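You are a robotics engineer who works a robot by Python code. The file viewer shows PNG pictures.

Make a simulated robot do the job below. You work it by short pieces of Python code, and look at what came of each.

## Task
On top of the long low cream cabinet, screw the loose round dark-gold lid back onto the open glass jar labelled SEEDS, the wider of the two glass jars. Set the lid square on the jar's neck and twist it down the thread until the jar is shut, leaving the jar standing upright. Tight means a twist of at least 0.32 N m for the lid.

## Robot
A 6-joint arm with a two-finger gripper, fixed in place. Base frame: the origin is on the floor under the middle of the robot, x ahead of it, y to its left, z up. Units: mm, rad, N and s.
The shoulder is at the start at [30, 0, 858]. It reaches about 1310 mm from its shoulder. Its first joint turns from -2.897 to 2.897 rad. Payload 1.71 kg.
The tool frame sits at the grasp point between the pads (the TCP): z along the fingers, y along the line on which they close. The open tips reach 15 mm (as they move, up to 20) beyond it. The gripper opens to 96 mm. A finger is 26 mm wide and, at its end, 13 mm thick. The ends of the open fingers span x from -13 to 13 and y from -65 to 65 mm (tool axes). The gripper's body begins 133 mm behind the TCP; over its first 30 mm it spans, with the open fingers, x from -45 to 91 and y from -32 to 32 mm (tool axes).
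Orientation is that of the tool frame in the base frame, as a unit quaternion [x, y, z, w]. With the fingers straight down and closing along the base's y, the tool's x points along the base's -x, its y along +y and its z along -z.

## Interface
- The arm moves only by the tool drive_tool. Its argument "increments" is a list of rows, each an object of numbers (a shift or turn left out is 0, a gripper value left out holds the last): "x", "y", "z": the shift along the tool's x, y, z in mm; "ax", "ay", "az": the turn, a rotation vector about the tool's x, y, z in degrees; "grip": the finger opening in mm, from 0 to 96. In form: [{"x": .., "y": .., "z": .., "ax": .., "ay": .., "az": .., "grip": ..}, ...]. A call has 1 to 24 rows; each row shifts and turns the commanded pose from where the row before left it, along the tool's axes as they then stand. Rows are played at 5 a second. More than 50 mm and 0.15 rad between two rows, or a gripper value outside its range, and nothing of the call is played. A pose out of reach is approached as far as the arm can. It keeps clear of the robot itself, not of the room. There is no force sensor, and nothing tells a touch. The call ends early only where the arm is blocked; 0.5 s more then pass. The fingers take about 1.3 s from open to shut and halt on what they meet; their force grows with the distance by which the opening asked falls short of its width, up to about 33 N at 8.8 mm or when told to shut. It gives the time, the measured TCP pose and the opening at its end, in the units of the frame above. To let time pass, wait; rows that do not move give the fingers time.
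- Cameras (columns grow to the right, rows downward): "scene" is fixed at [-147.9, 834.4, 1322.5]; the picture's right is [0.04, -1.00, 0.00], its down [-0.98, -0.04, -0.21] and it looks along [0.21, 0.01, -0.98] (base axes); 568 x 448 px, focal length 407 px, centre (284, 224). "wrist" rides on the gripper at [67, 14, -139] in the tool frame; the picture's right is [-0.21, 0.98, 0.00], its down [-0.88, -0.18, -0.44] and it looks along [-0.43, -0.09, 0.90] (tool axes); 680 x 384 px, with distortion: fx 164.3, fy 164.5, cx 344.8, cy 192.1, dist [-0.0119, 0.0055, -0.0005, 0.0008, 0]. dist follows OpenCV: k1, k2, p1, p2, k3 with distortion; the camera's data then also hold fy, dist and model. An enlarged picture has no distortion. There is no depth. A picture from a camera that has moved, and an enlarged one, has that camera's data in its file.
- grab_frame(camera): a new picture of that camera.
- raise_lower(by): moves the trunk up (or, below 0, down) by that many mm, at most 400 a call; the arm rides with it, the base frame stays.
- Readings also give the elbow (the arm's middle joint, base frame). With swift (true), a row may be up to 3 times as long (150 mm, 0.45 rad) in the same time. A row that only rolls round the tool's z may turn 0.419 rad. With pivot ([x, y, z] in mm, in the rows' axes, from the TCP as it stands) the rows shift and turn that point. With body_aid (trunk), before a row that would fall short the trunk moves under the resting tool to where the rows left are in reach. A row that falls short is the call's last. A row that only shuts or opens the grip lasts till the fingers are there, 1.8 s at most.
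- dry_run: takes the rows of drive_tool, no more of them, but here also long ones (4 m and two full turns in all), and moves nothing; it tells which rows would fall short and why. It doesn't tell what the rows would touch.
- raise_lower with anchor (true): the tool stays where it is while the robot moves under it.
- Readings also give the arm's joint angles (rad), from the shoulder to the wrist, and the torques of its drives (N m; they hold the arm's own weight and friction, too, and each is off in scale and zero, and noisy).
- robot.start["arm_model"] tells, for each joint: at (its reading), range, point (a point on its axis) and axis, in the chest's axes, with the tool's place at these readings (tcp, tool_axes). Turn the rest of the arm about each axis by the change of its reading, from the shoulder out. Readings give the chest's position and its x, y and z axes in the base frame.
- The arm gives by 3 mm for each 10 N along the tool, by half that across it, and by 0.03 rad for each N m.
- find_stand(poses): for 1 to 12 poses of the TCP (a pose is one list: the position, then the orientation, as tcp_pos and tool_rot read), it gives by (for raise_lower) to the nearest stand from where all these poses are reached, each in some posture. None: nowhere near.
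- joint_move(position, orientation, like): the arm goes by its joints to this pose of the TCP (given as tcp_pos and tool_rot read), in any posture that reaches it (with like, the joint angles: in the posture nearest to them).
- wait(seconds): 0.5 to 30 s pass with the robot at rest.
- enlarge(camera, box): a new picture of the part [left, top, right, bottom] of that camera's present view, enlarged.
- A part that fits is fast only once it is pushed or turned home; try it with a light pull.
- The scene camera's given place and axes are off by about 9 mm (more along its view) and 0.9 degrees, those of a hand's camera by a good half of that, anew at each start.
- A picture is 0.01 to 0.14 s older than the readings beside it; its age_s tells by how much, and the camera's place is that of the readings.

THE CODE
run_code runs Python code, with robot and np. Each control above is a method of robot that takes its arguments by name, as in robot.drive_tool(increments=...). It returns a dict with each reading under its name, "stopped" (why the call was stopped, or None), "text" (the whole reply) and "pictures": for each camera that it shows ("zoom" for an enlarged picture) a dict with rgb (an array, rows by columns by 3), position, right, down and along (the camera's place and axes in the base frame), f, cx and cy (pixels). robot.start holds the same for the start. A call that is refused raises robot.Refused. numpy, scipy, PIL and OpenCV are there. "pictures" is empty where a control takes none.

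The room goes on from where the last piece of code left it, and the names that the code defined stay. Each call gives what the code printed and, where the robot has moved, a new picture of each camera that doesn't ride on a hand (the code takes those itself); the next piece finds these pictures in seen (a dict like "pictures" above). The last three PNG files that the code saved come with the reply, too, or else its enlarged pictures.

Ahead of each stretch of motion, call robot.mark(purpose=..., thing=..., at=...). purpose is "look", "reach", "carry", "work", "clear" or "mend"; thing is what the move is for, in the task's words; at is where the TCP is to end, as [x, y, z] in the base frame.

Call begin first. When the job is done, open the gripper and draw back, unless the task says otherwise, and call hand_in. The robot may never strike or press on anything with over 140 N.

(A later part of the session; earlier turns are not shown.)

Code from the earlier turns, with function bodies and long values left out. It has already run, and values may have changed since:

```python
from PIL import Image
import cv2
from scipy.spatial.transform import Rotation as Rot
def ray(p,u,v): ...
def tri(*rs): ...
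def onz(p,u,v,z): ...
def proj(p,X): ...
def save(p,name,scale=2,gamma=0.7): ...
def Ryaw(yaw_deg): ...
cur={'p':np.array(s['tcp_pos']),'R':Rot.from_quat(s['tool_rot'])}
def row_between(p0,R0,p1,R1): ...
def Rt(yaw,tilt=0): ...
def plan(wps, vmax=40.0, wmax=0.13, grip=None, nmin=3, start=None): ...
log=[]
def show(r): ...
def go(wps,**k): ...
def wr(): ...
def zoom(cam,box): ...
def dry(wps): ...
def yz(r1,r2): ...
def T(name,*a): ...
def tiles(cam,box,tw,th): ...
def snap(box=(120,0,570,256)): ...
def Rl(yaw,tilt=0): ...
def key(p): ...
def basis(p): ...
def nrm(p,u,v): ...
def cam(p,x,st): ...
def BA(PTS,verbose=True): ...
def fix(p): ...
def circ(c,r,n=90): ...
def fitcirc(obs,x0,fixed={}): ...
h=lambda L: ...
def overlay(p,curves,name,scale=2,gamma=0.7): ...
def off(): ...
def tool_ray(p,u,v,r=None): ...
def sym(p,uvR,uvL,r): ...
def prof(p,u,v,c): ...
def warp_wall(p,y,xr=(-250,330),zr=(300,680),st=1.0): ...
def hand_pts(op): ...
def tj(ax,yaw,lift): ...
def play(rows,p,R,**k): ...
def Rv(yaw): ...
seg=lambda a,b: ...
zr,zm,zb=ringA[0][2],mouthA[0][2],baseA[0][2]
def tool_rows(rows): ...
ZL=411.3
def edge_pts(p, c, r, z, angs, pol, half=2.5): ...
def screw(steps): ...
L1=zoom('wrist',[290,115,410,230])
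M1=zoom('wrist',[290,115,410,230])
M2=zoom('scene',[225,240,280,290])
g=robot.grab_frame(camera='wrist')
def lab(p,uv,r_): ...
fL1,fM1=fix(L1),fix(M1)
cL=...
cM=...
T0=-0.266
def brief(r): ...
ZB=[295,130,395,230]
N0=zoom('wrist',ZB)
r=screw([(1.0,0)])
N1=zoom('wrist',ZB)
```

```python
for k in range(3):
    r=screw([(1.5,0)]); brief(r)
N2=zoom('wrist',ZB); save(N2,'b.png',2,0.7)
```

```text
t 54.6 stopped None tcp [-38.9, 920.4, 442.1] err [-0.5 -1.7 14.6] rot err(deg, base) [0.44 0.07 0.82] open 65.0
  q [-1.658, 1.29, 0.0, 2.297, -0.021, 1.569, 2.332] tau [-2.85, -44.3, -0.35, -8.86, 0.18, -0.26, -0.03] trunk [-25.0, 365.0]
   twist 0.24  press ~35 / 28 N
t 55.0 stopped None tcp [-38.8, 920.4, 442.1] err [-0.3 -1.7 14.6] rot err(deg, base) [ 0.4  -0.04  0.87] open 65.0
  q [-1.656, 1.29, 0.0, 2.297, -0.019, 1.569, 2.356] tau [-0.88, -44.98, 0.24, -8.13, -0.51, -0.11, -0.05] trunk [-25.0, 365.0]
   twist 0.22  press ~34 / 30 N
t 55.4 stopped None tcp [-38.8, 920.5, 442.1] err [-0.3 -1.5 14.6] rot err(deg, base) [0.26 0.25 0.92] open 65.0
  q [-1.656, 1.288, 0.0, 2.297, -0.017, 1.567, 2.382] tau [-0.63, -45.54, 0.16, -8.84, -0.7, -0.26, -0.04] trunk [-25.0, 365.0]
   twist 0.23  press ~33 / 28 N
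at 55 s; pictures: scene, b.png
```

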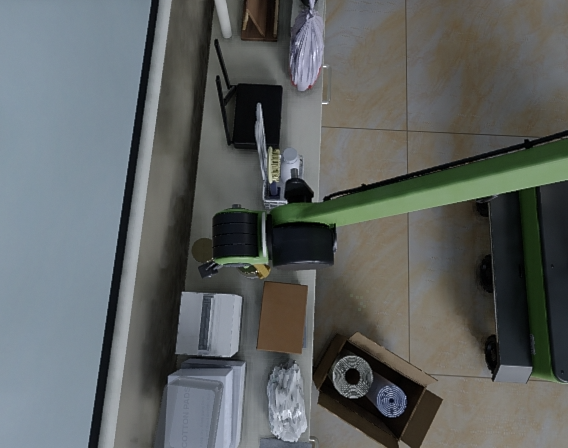

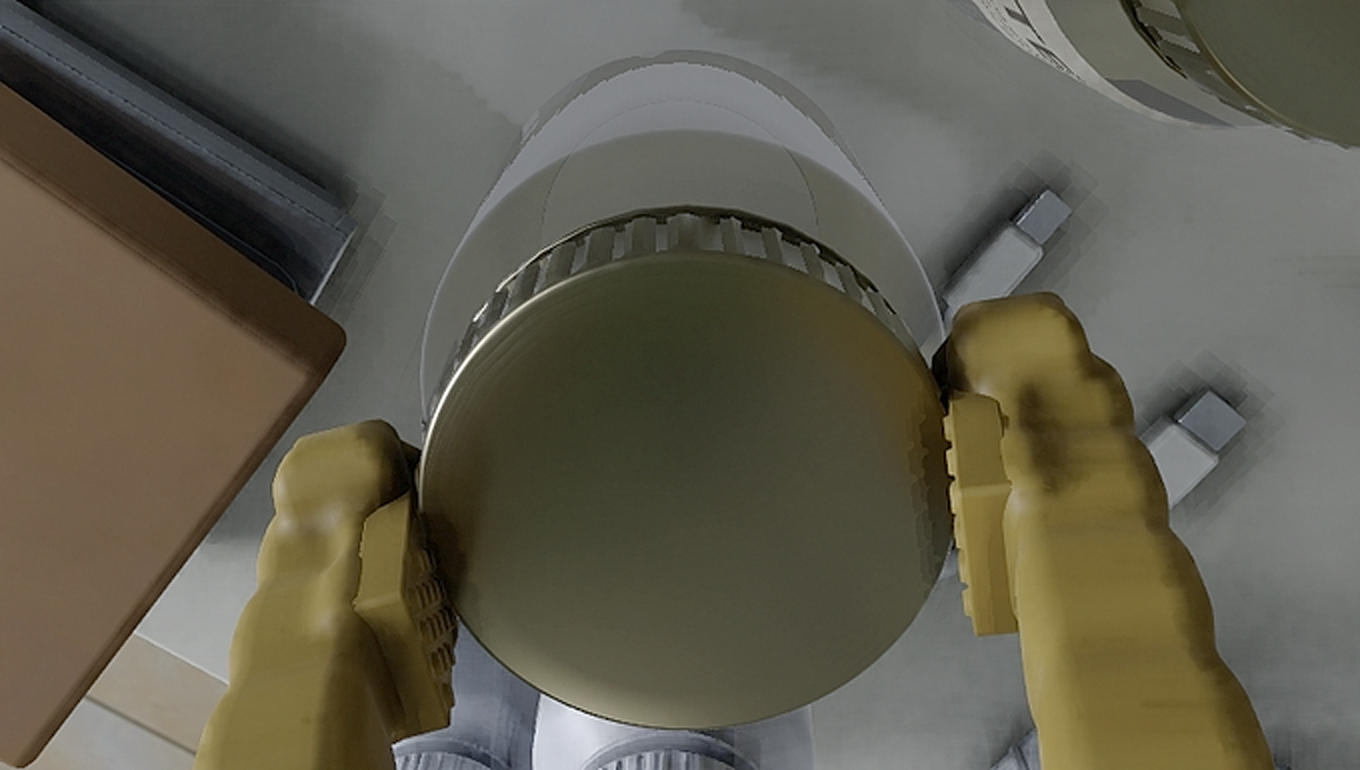

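```python
O1=zoom('wrist',[295,150,335,200]); save(O1,'a.png',2,0.7)
O2=zoom('scene',[225,240,280,290]); save(O2,'b.png',2,0.7)
def crop(p,box,sc):
    im=(255*(p['rgb']/255.)**0.6).astype(np.uint8)[box[1]:box[3],box[0]:box[2]]; return cv2.resize(im,None,fx=sc,fy=sc,interpolation=cv2.INTER_CUBIC)
Image.fromarray(np.vstack([np.hstack([crop(p,(200,85,480,150),3.5),crop(p,(195,175,240,240),3.5)]) for p in (N0,N1,N2)])).save('c.png')
```

```text
at 55 s; pictures: a.png, b.png, c.png
```

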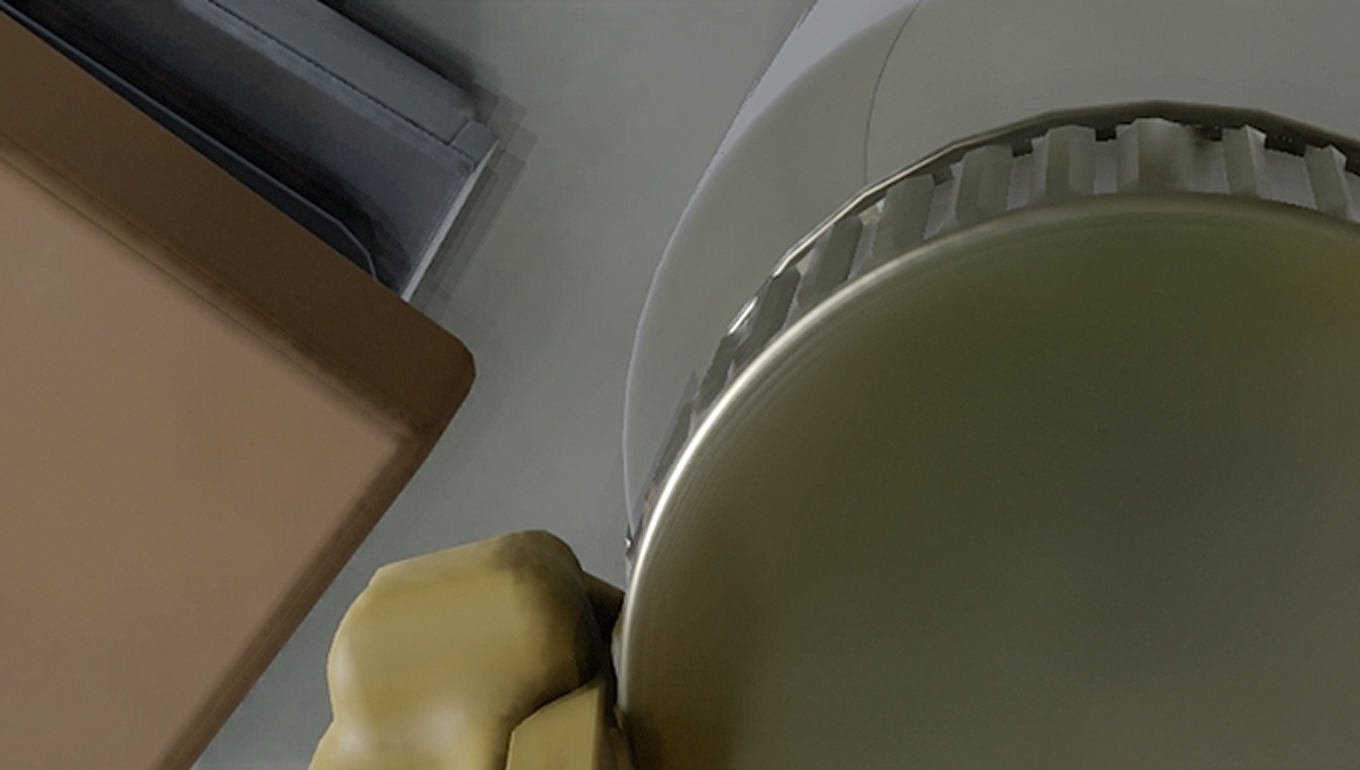

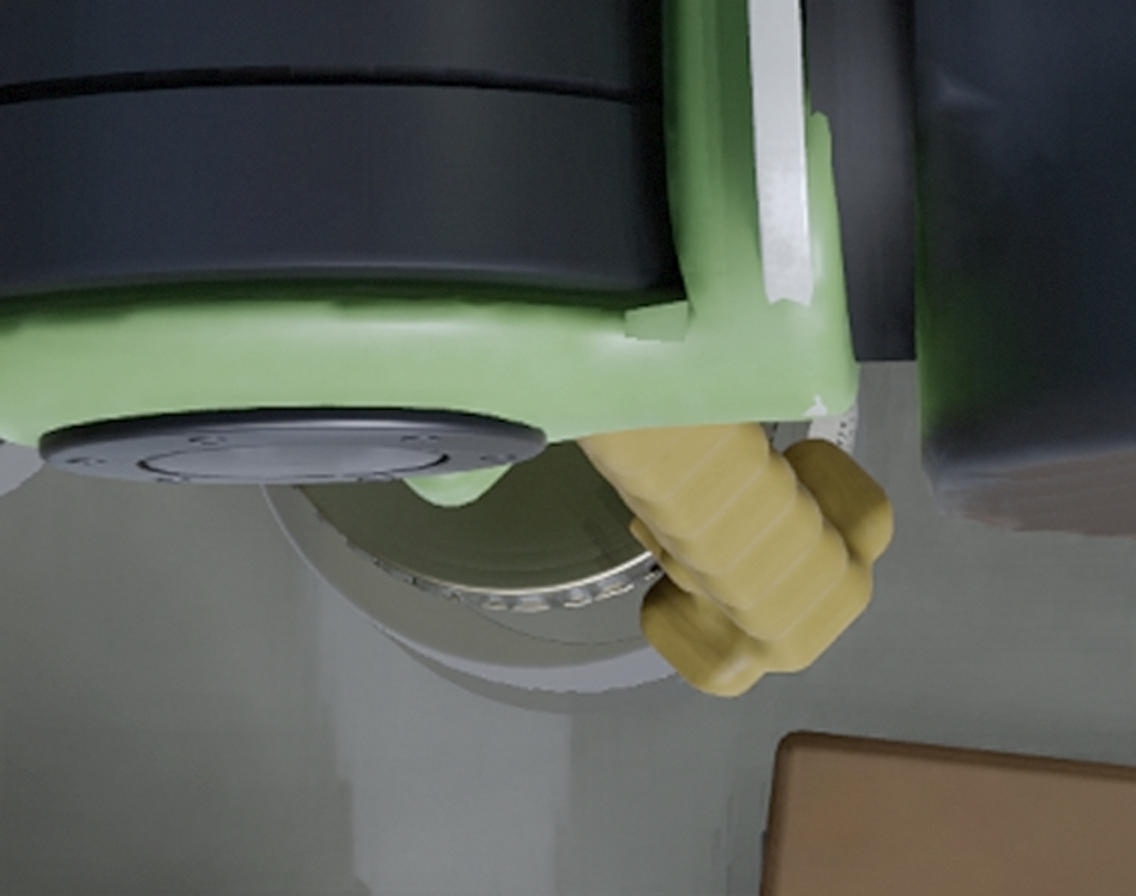

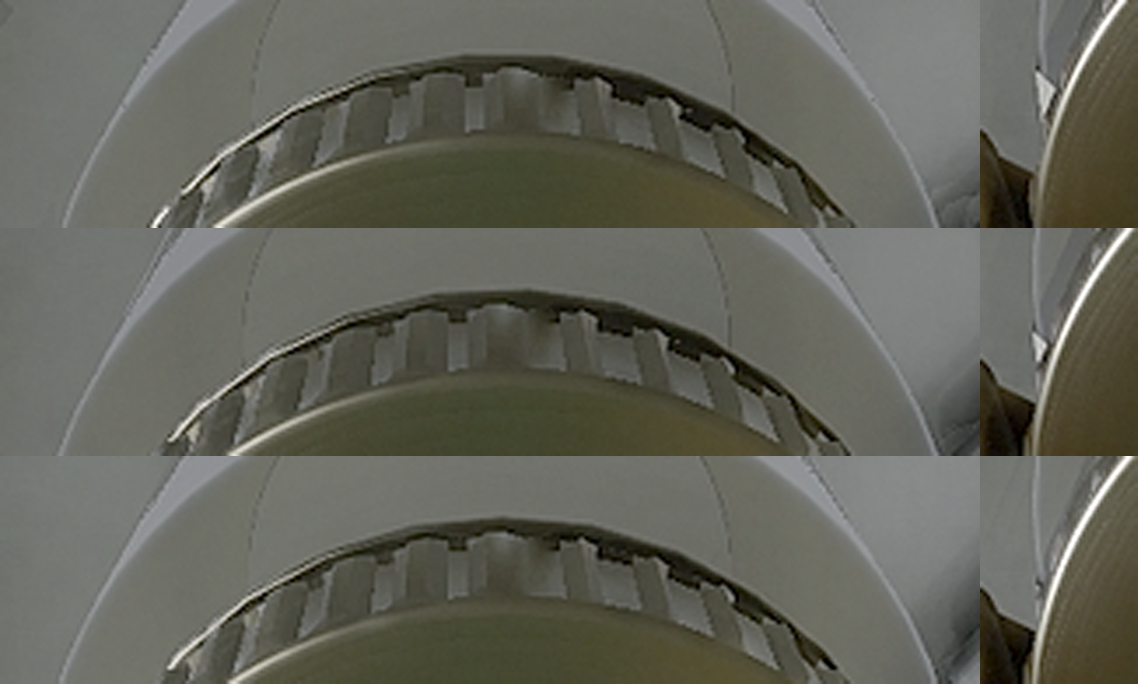

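```python
r=screw([(0,2.0),(0,2.0),(1,1.5),(2,0),(2,0)]); brief(r)
r=screw([(1.5,0)]); brief(r)
r=screw([(1.5,0)]); brief(r)
N3=zoom('wrist',ZB); save(N3,'b.png',2,0.7)
Image.fromarray(np.vstack([crop(p,(200,85,480,150),3.5) for p in (N1,N2,N3)])).save('c.png')
```

```text
t 56.6 stopped None tcp [-39.1, 920.8, 441.8] err [-0.5 -1.1 19.8] rot err(deg, base) [0.41 0.3  0.98] open 65.0
  q [-1.656, 1.292, 0.0, 2.297, -0.016, 1.567, 2.47] tau [-1.56, -37.23, -0.09, -4.09, -0.16, -1.02, -0.02] trunk [-25.0, 365.0]
   twist 0.25  press ~49 / 40 N
t 57.0 stopped None tcp [-39.0, 920.7, 441.6] err [-0.4 -1.2 19.6] rot err(deg, base) [0.2  0.39 1.1 ] open 65.0
  q [-1.656, 1.293, 0.0, 2.295, -0.016, 1.571, 2.492] tau [-0.79, -36.59, 0.21, -2.81, -0.62, -0.12, 0.01] trunk [-25.0, 365.0]
   twist 0.28  press ~51 / 43 N
t 57.4 stopped None tcp [-39.1, 920.6, 441.6] err [-0.5 -1.3 19.6] rot err(deg, base) [0.35 0.44 0.85] open 65.0
  q [-1.656, 1.292, 0.0, 2.297, -0.014, 1.569, 2.52] tau [-0.26, -37.36, 0.33, -2.38, -0.63, -0.11, 0.07] trunk [-25.0, 365.0]
   twist 0.34  press ~49 / 44 N
at 57 s; pictures: scene, b.png, c.png
```

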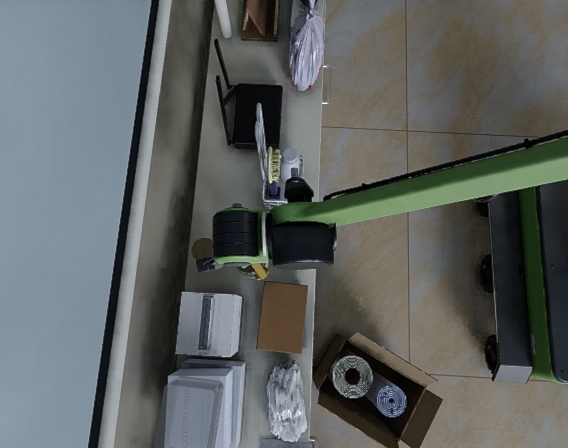

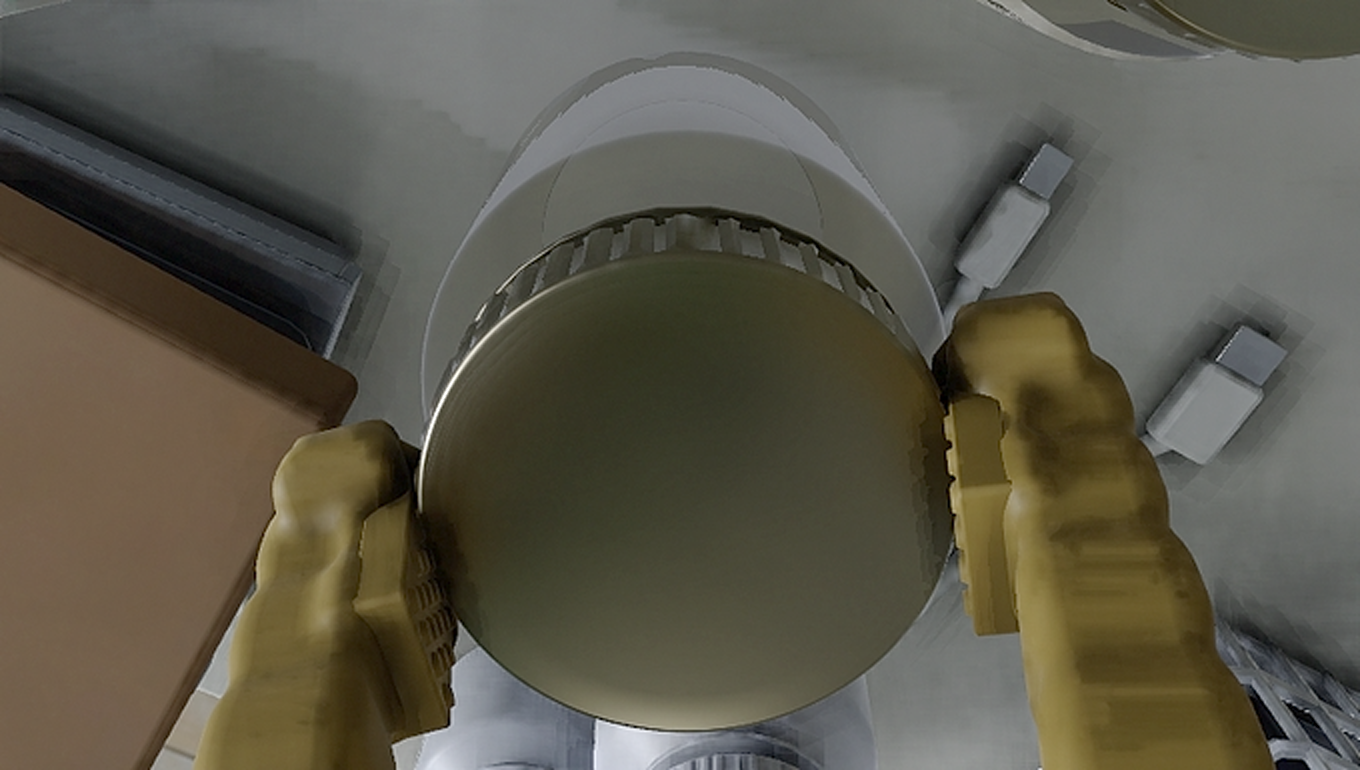

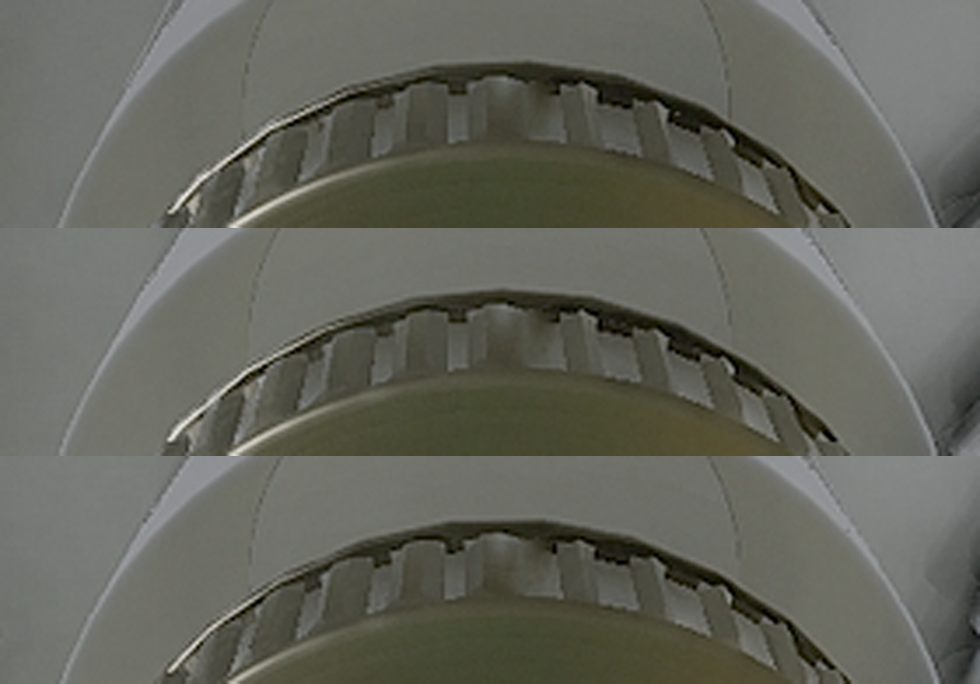

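```python
r=screw([(2,1.2),(3,1.0),(2,0)]); brief(r)
r=screw([(1.5,0)]); brief(r)
r=screw([(1.5,0)]); brief(r)
N4=zoom('wrist',ZB); save(N4,'b.png',2,0.7)
Image.fromarray(np.vstack([crop(p,(200,85,480,150),3.5) for p in (N2,N3,N4)])).save('c.png')
```

```text
t 58.2 stopped None tcp [-38.0, 921.0, 438.7] err [ 0.8 -0.8 18.9] rot err(deg, base) [0.41 0.52 1.04] open 65.2
  q [-1.656, 1.293, 0.0, 2.299, -0.014, 1.567, 2.641] tau [-0.54, -36.16, 0.58, -0.95, -0.42, 0.06, 0.01] trunk [-25.0, 365.0]
   twist 0.28  press ~51 / 47 N
t 58.6 stopped None tcp [-38.3, 921.0, 438.5] err [ 0.5 -0.8 18.7] rot err(deg, base) [0.5 0.2 1.1] open 65.2
  q [-1.658, 1.293, 0.0, 2.297, -0.017, 1.567, 2.667] tau [-1.78, -35.79, -0.01, -1.52, -0.04, 0.15, 0.12] trunk [-25.0, 365.0]
   twist 0.39  press ~52 / 46 N
t 59.2 stopped None tcp [-38.4, 921.1, 438.3] err [ 0.4 -0.7 18.5] rot err(deg, base) [0.24 0.22 1.17] open 65.2
  q [-1.656, 1.295, 0.0, 2.295, -0.017, 1.571, 2.693] tau [-2.14, -36.63, 0.07, -1.49, 0.12, -0.07, 0.11] trunk [-25.0, 365.0]
   twist 0.38  press ~51 / 46 N
at 59 s; pictures: scene, b.png, c.png
```

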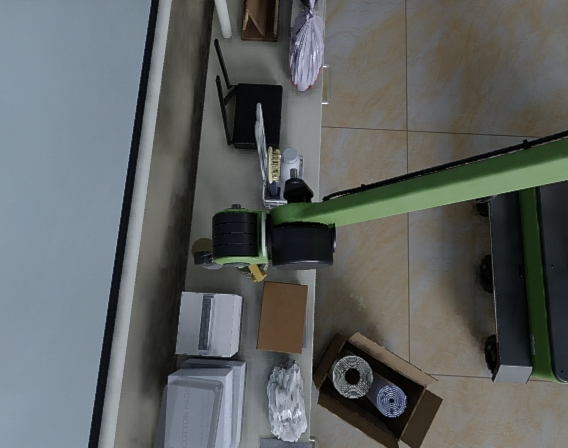

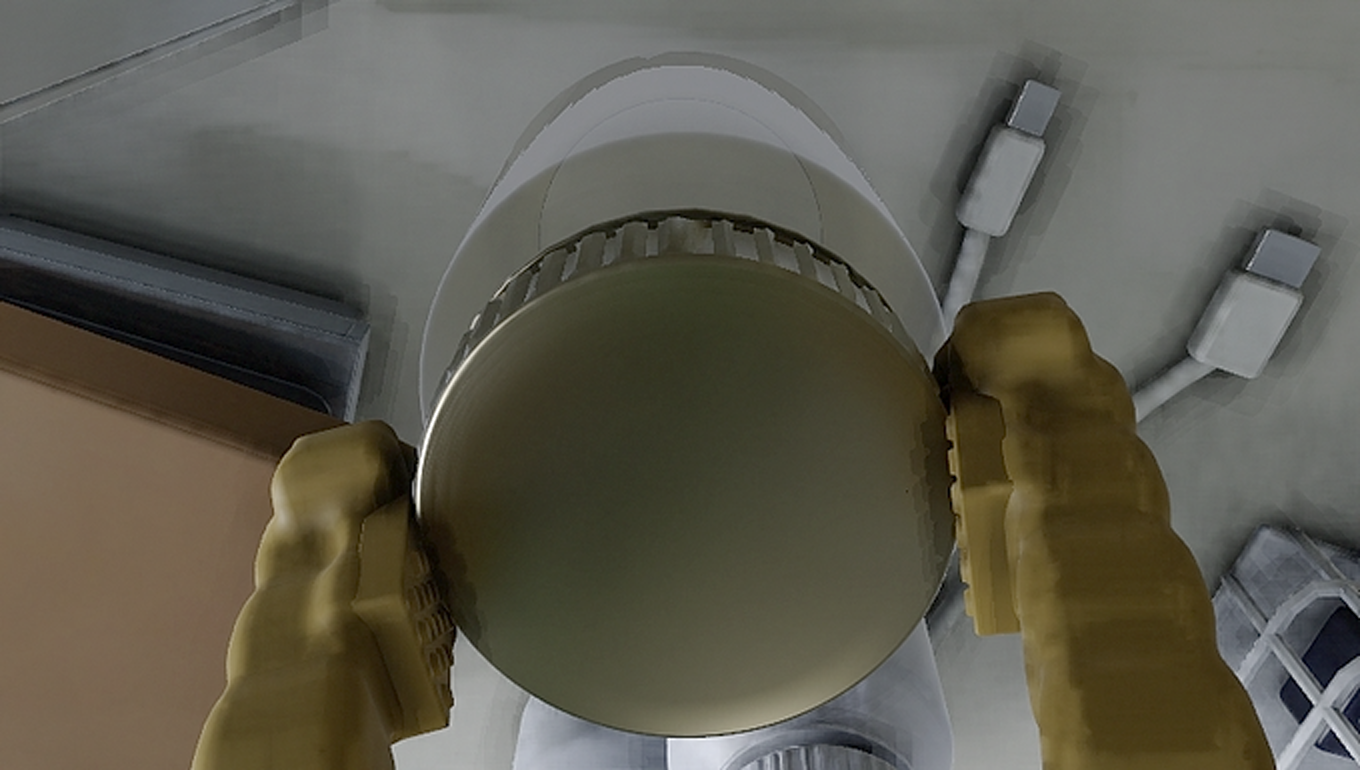

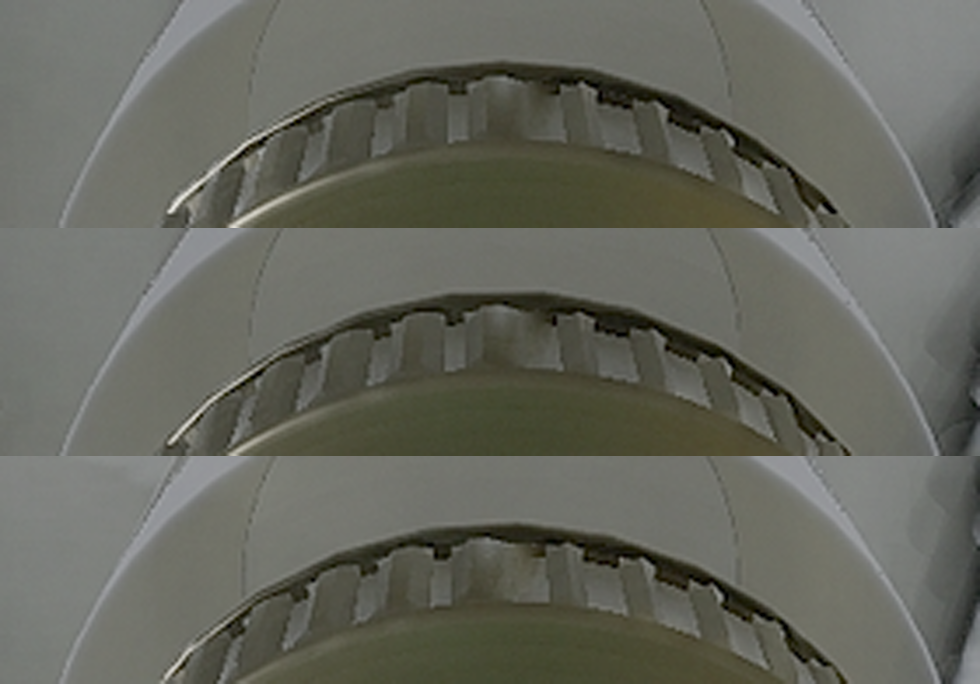

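```python
r=screw([(0,2.3),(0,2.3),(1.5,0),(1.5,0)]); brief(r)
N5=zoom('wrist',ZB)
r=screw([(1.5,0)]); brief(r)
r=screw([(1.5,0)]); brief(r)
N6=zoom('wrist',ZB); save(N6,'b.png',2,0.7)
Image.fromarray(np.vstack([crop(p,(200,85,480,150),3.5) for p in (N4,N5,N6)])).save('c.png')
```

```text
t 60.2 stopped None tcp [-38.5, 920.9, 435.9] err [ 0.4 -0.8 20.7] rot err(deg, base) [0.62 0.38 1.08] open 65.9
  q [-1.656, 1.297, 0.0, 2.3, -0.016, 1.566, 2.744] tau [-0.54, -33.81, 0.33, 0.17, -0.65, 0.33, 0.07] trunk [-25.0, 365.0]
   twist 0.34  press ~56 / 50 N
t 60.6 stopped None tcp [-38.6, 920.8, 435.6] err [ 0.3 -0.9 20.4] rot err(deg, base) [0.23 0.62 1.15] open 65.9
  q [-1.656, 1.3, 0.0, 2.299, -0.012, 1.571, 2.772] tau [-0.03, -33.21, 0.4, 0.35, -0.59, -0.1, 0.08] trunk [-25.0, 365.0]
   twist 0.35  press ~57 / 50 N
t 61.1 stopped None tcp [-38.5, 920.9, 435.5] err [ 0.4 -0.8 20.3] rot err(deg, base) [0.27 0.46 1.25] open 65.9
  q [-1.656, 1.3, 0.0, 2.299, -0.016, 1.571, 2.794] tau [-0.61, -34.52, 0.1, -0.53, -0.46, 0.02, 0.12] trunk [-25.0, 365.0]
   twist 0.39  press ~55 / 48 N
at 61 s; pictures: scene, b.png, c.png
```

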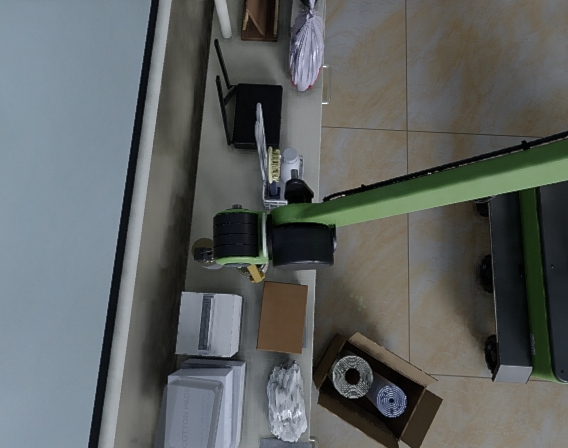

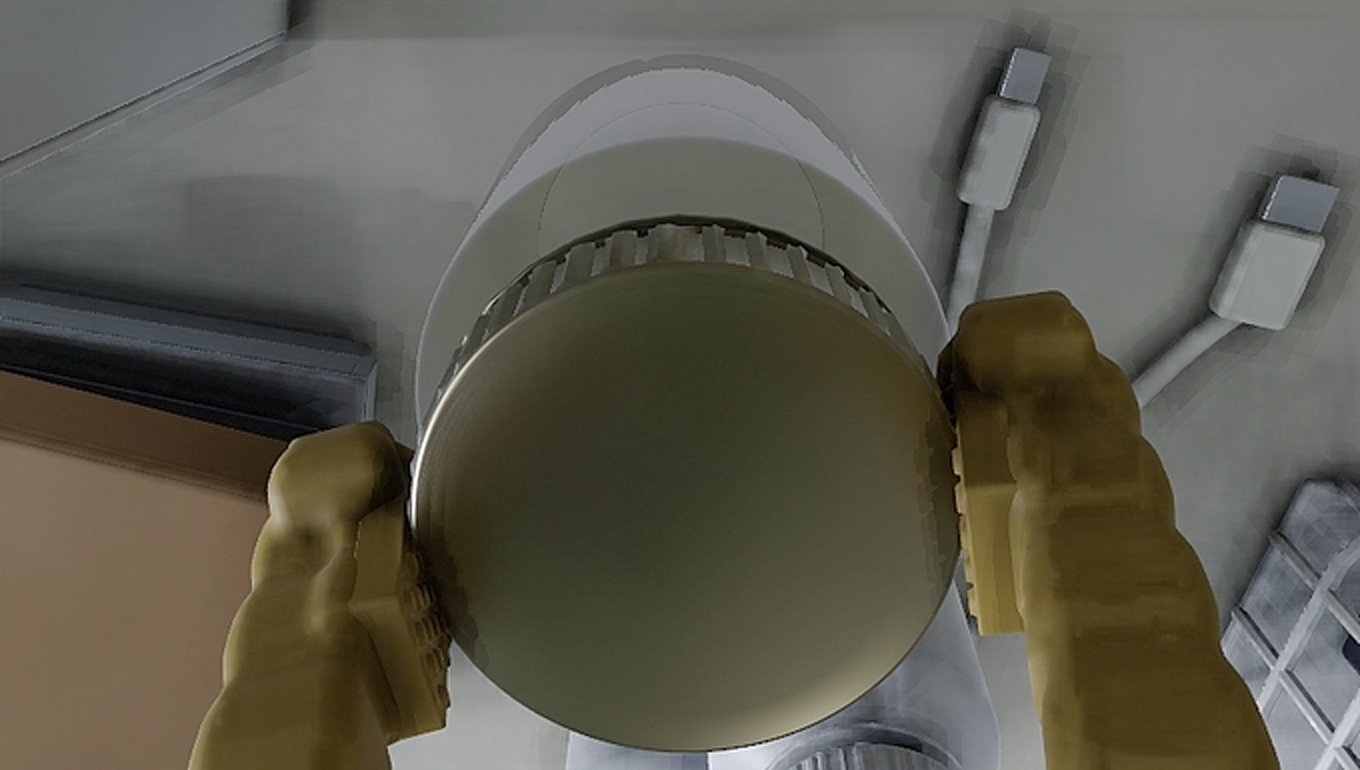

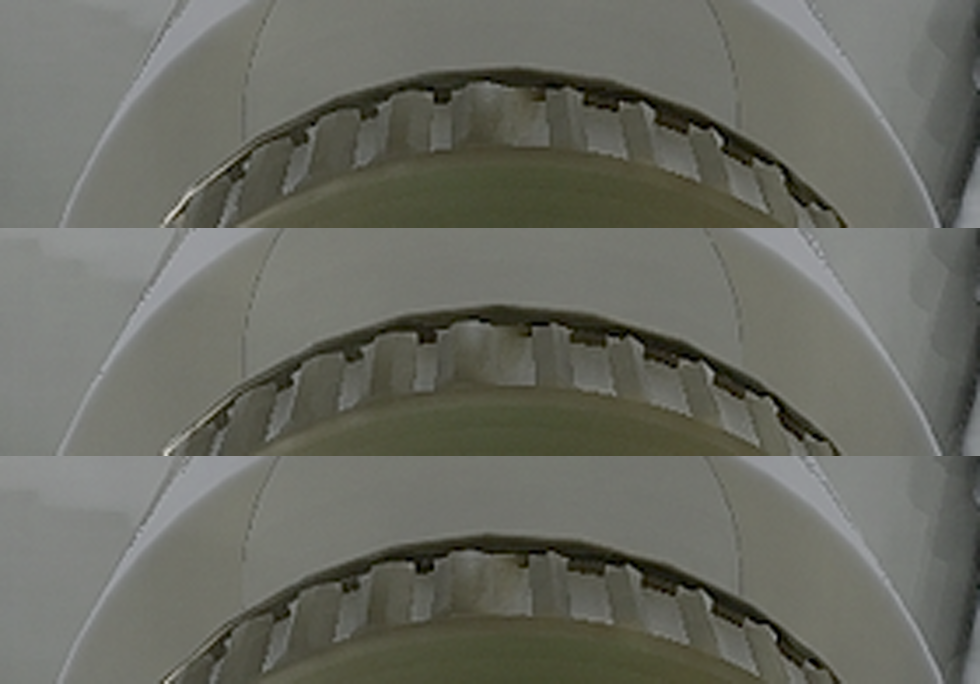

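```python
yaw_now=260-164-86-44-4-4.5-8-10-6
print(yaw_now,(cur['R']*Rv(yaw_now).inv()).magnitude(),cur['p'])
robot.mark(purpose='work',thing='lid on the glass jar labelled SEEDS',at=[-39.6,922.2,457])
R=cur['R']; Rb=R*Rot.from_rotvec([0,0,np.radians(-0.6)]); p0=cur['p'].copy(); p1=np.array([p0[0],p0[1],425.]); p2=np.array([p0[0],p0[1],434.5])
rows=[row_between(p0,R,p1,Rb),row_between(p1,Rb,p2,Rb),{'grip':76}]
r=play(rows,p2,Rb); brief(r)
C0=np.array([-39.6,922.2])
rows,p,R=plan([([*C0,462],Rv(yaw_now+10)),([*C0,469],Rv(yaw_now+25)),([*C0,468],Rv(yaw_now+45))],vmax=12,wmax=0.12)
acc=np.cumsum([w_['z'] for w_ in rows]); k=int(np.argmax(acc<-29)); rows[k]['grip']=36; print(len(rows),k)
r=play(rows,p,R); brief(r)
P1=zoom('wrist',ZB); save(P1,'a.png',2,0.7)
P2=zoom('scene',[225,240,280,290]); save(P2,'b.png',2,0.7)
```

```text
-66.5 1.5786242367728215e-18 [-38.93193338 921.71285165 415.20597758]
t 62.1 stopped None tcp [-39.4, 922.2, 436.8] err [-0.5  0.5  2.3] rot err(deg, base) [0.21 0.36 0.24] open 76.5
  q [-1.656, 1.292, 0.0, 2.299, -0.014, 1.569, 2.801] tau [-1.71, -62.18, -0.23, -20.09, -0.1, -0.09, -0.3] trunk [-25.0, 365.0]
   twist -0.03  press ~-1 / 2 N
10 3
t 64.4 stopped None tcp [-38.6, 922.4, 468.8] err [1.  0.2 0.8] rot err(deg, base) [0.37 0.15 0.18] open 36.6
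  q [-1.658, 1.241, 0.0, 2.272, -0.017, 1.567, 2.03] tau [-2.29, -60.77, -0.35, -21.29, -0.25, -0.07, -0.12] trunk [-25.0, 365.0]
   twist 0.15  press ~2 / -1 N
at 64 s; pictures: scene, a.png, b.png
```

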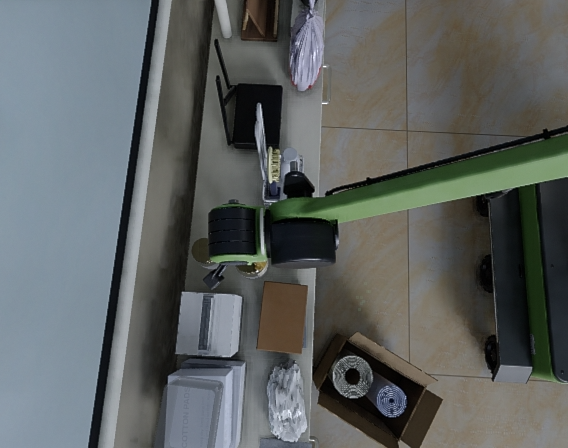

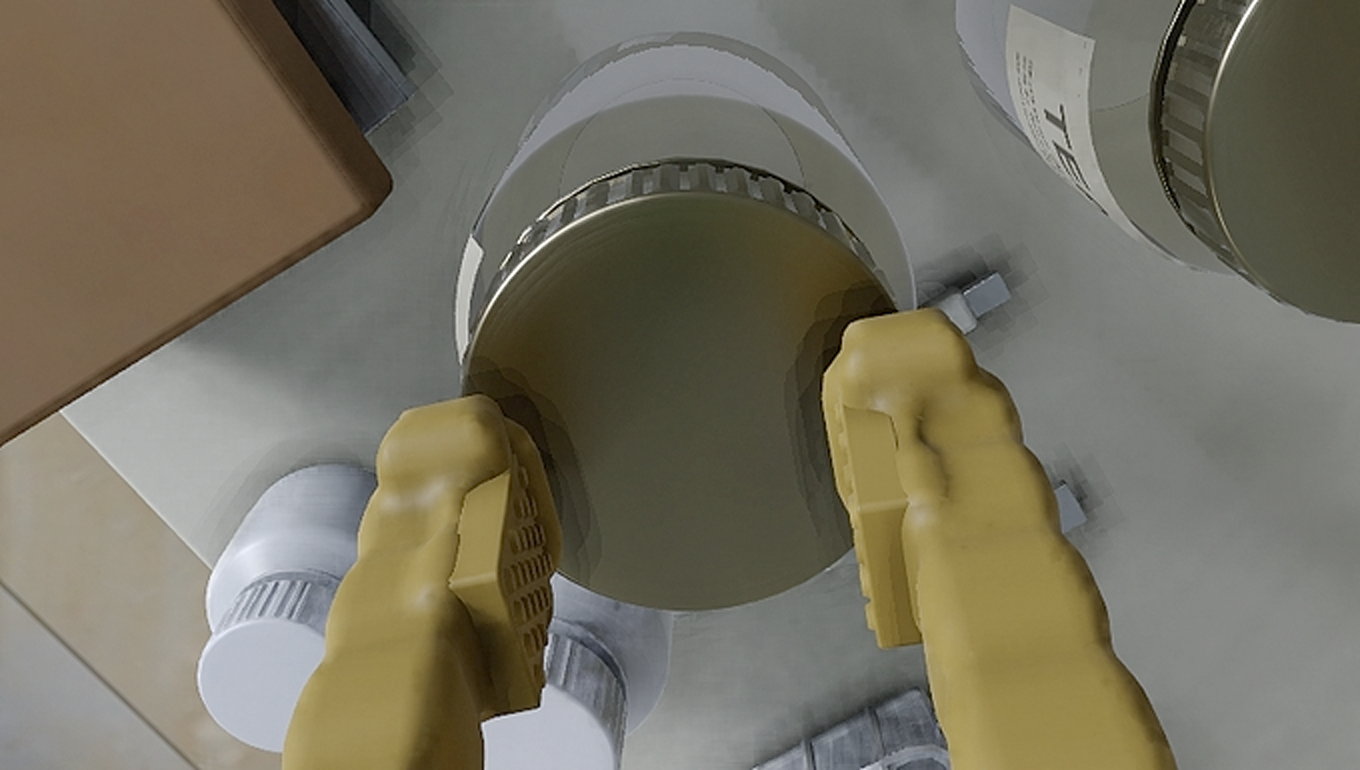

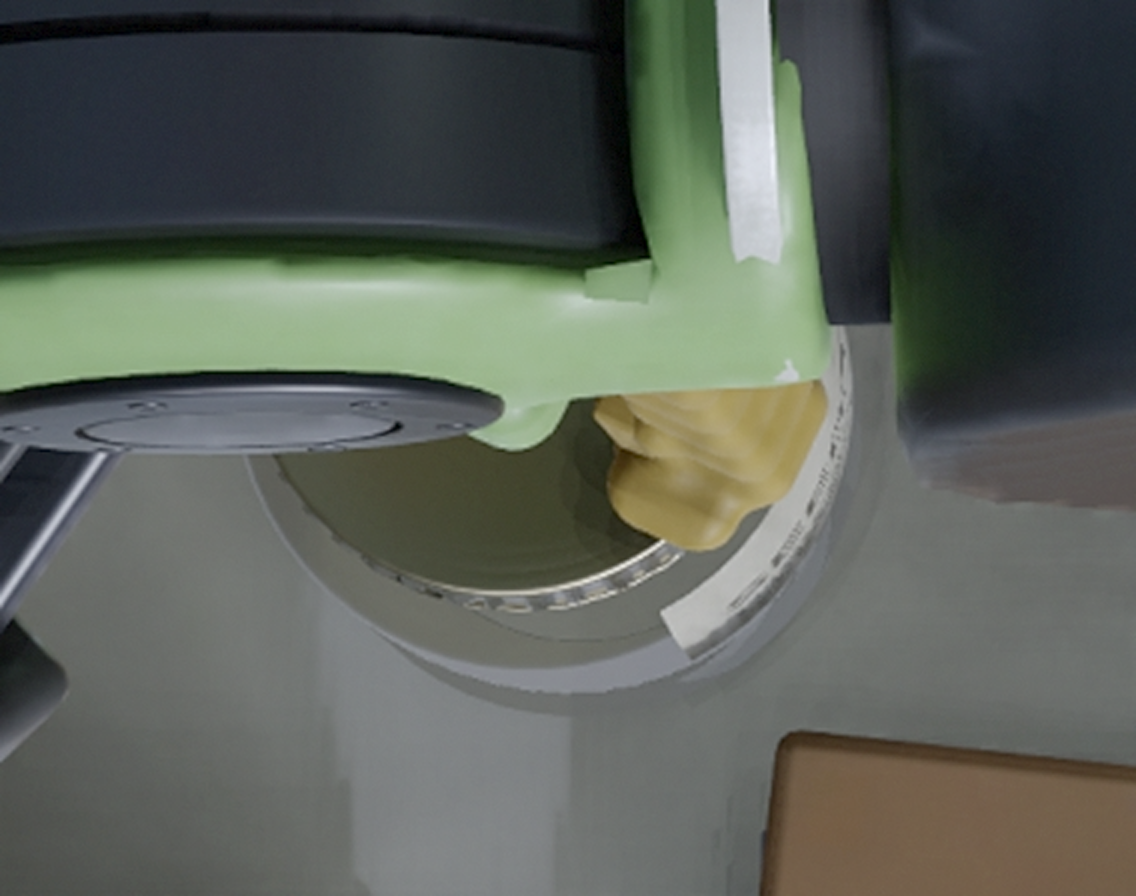

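```python
fP1,fP2=fix(P1),fix(P2); r=log[-1]
lp=h([(690,193),(690,610),(470,350),(570,230),(830,235),(560,577),(852,552)])
c=fitcirc([(fP1,lp)],[-40,921,438.5,31.9],{2:438.5}); print(c, fitcirc([(fP1,lp)],[-40,921,438.5,31.9],{3:31.9}))
print('in tool',Rot.from_quat(r['tool_rot']).inv().apply(c[0][:3]-r['tcp_pos']))
X=onz(fP2,660/2,612/2,ZL); print('label angle',np.degrees(np.arctan2(X[1]-921.1,X[0]+41.4))%360)
PIV=np.zeros(3)
d=c[0][:2]-np.array(r['tcp_pos'][:2]); C1_=cur['p'][:2]+0.6*d; print(C1_)
r=go([([*C1_,458],cur['R']),([*C1_,451],cur['R'])],vmax=6); brief(r)
P3=zoom('wrist',ZB); save(P3,'a.png',2,0.7)
```

```text
(array([-38.7, 919.9, 438.5,  32.4]), 0.27) (array([-39.6, 920.4, 440.8,  31.9]), 0.27)
in tool [-0.78973218 -2.55509193 30.28527412]
label angle 212.11376696550485
[-39.66 920.7 ]
t 65.5 stopped None tcp [-38.5, 921.1, 461.0] err [ 1.2  0.4 10. ] rot err(deg, base) [0.27 0.29 0.07] open 36.6
  q [-1.658, 1.257, 0.0, 2.283, -0.016, 1.569, 2.032] tau [-0.58, -51.09, -0.29, -12.0, -0.61, 0.35, -0.24] trunk [-25.0, 365.0]
   twist 0.03  press ~22 / 21 N
at 65 s; pictures: scene, a.png
```

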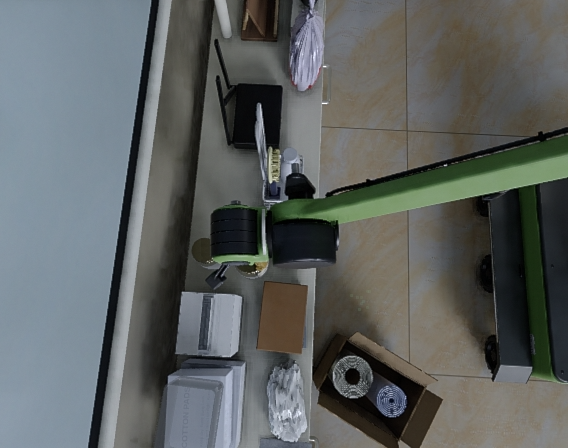

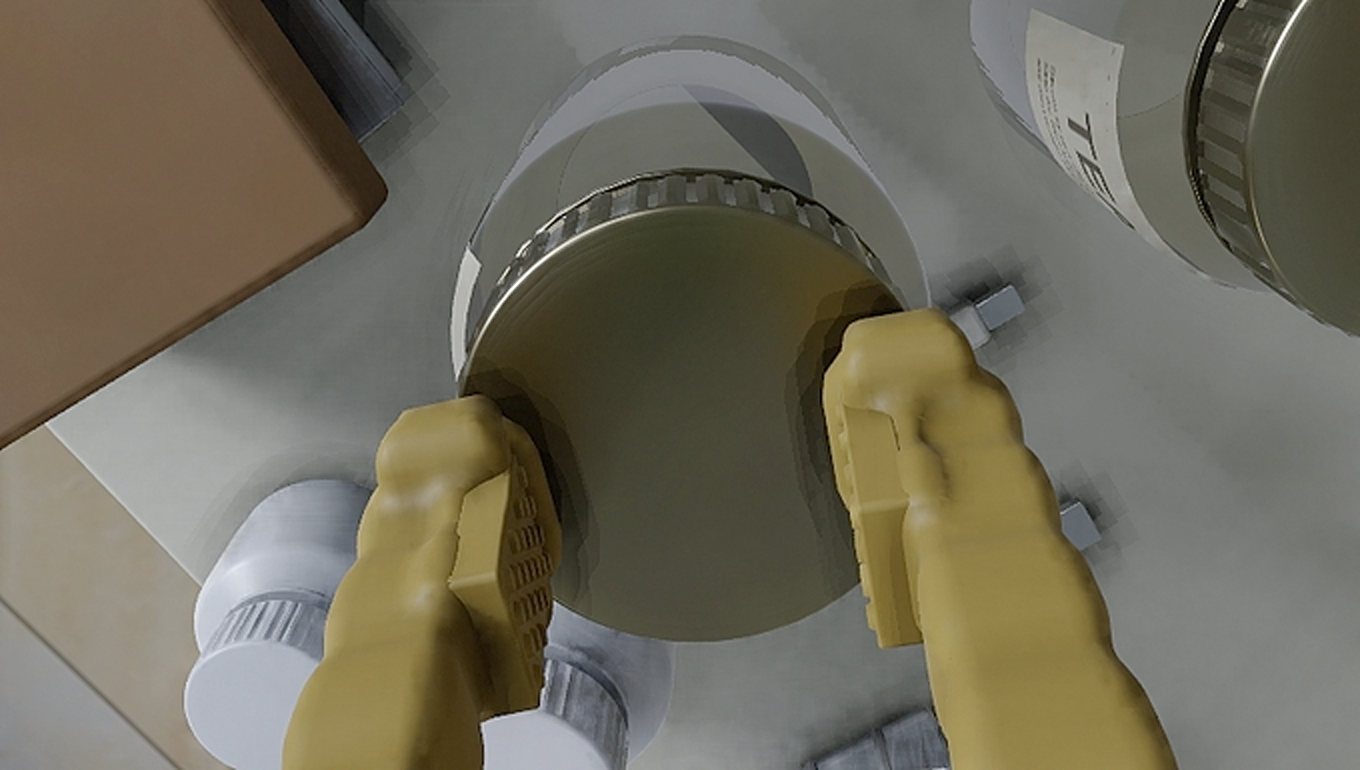

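```python
r=screw([(0,4),(0,5),(0,5),(0,4),(0,2)]); brief(r)
Q0=zoom('wrist',ZB); save(Q0,'a.png',2,0.7)
if r['tcp_pos'][2]>457 and abs(r['tcp_pos'][0]+39)<4 and abs(r['tcp_pos'][1]-921)<4:
    r=screw([(2,0),(3,0),(2,0)]); brief(r)
    r=screw([(1.5,0)]); brief(r)
    Q1=zoom('wrist',ZB); save(Q1,'b.png',2,0.7)
    Image.fromarray(np.vstack([crop(p,(210,65,490,135),3.5) for p in (P3,Q0,Q1)])).save('c.png')
```

```text
t 67.2 stopped stopped in row 5: the arm was blocked; the commanded pose is now the measured one tcp [-40.2, 922.8, 461.2] err [-0.5  2.1 30.2] rot err(deg, base) [0.27 0.29 0.07] open 36.6
  q [-1.658, 1.255, 0.0, 2.279, -0.016, 1.569, 2.032] tau [-1.82, -55.11, -0.36, -15.47, -0.24, 0.07, -0.19] trunk [-25.0, 365.0]
   twist 0.08  press ~14 / 13 N
t 68.2 stopped None tcp [-39.7, 922.5, 461.3] err [-0.   1.8 30.3] rot err(deg, base) [0.22 0.52 0.26] open 36.6
  q [-1.656, 1.257, 0.0, 2.279, -0.012, 1.569, 2.149] tau [-0.73, -56.23, -0.42, -16.6, -0.46, 0.2, -0.19] trunk [-25.0, 365.0]
   twist 0.08  press ~11 / 10 N
t 68.7 stopped None tcp [-39.9, 922.5, 461.3] err [-0.2  1.8 30.3] rot err(deg, base) [0.25 0.63 0.45] open 36.6
  q [-1.656, 1.257, 0.0, 2.279, -0.012, 1.569, 2.173] tau [-2.59, -54.1, 0.28, -15.16, -0.07, 0.03, -0.17] trunk [-25.0, 365.0]
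   twist 0.10  press ~16 / 13 N
at 69 s; pictures: scene, a.png, b.png, c.png
```

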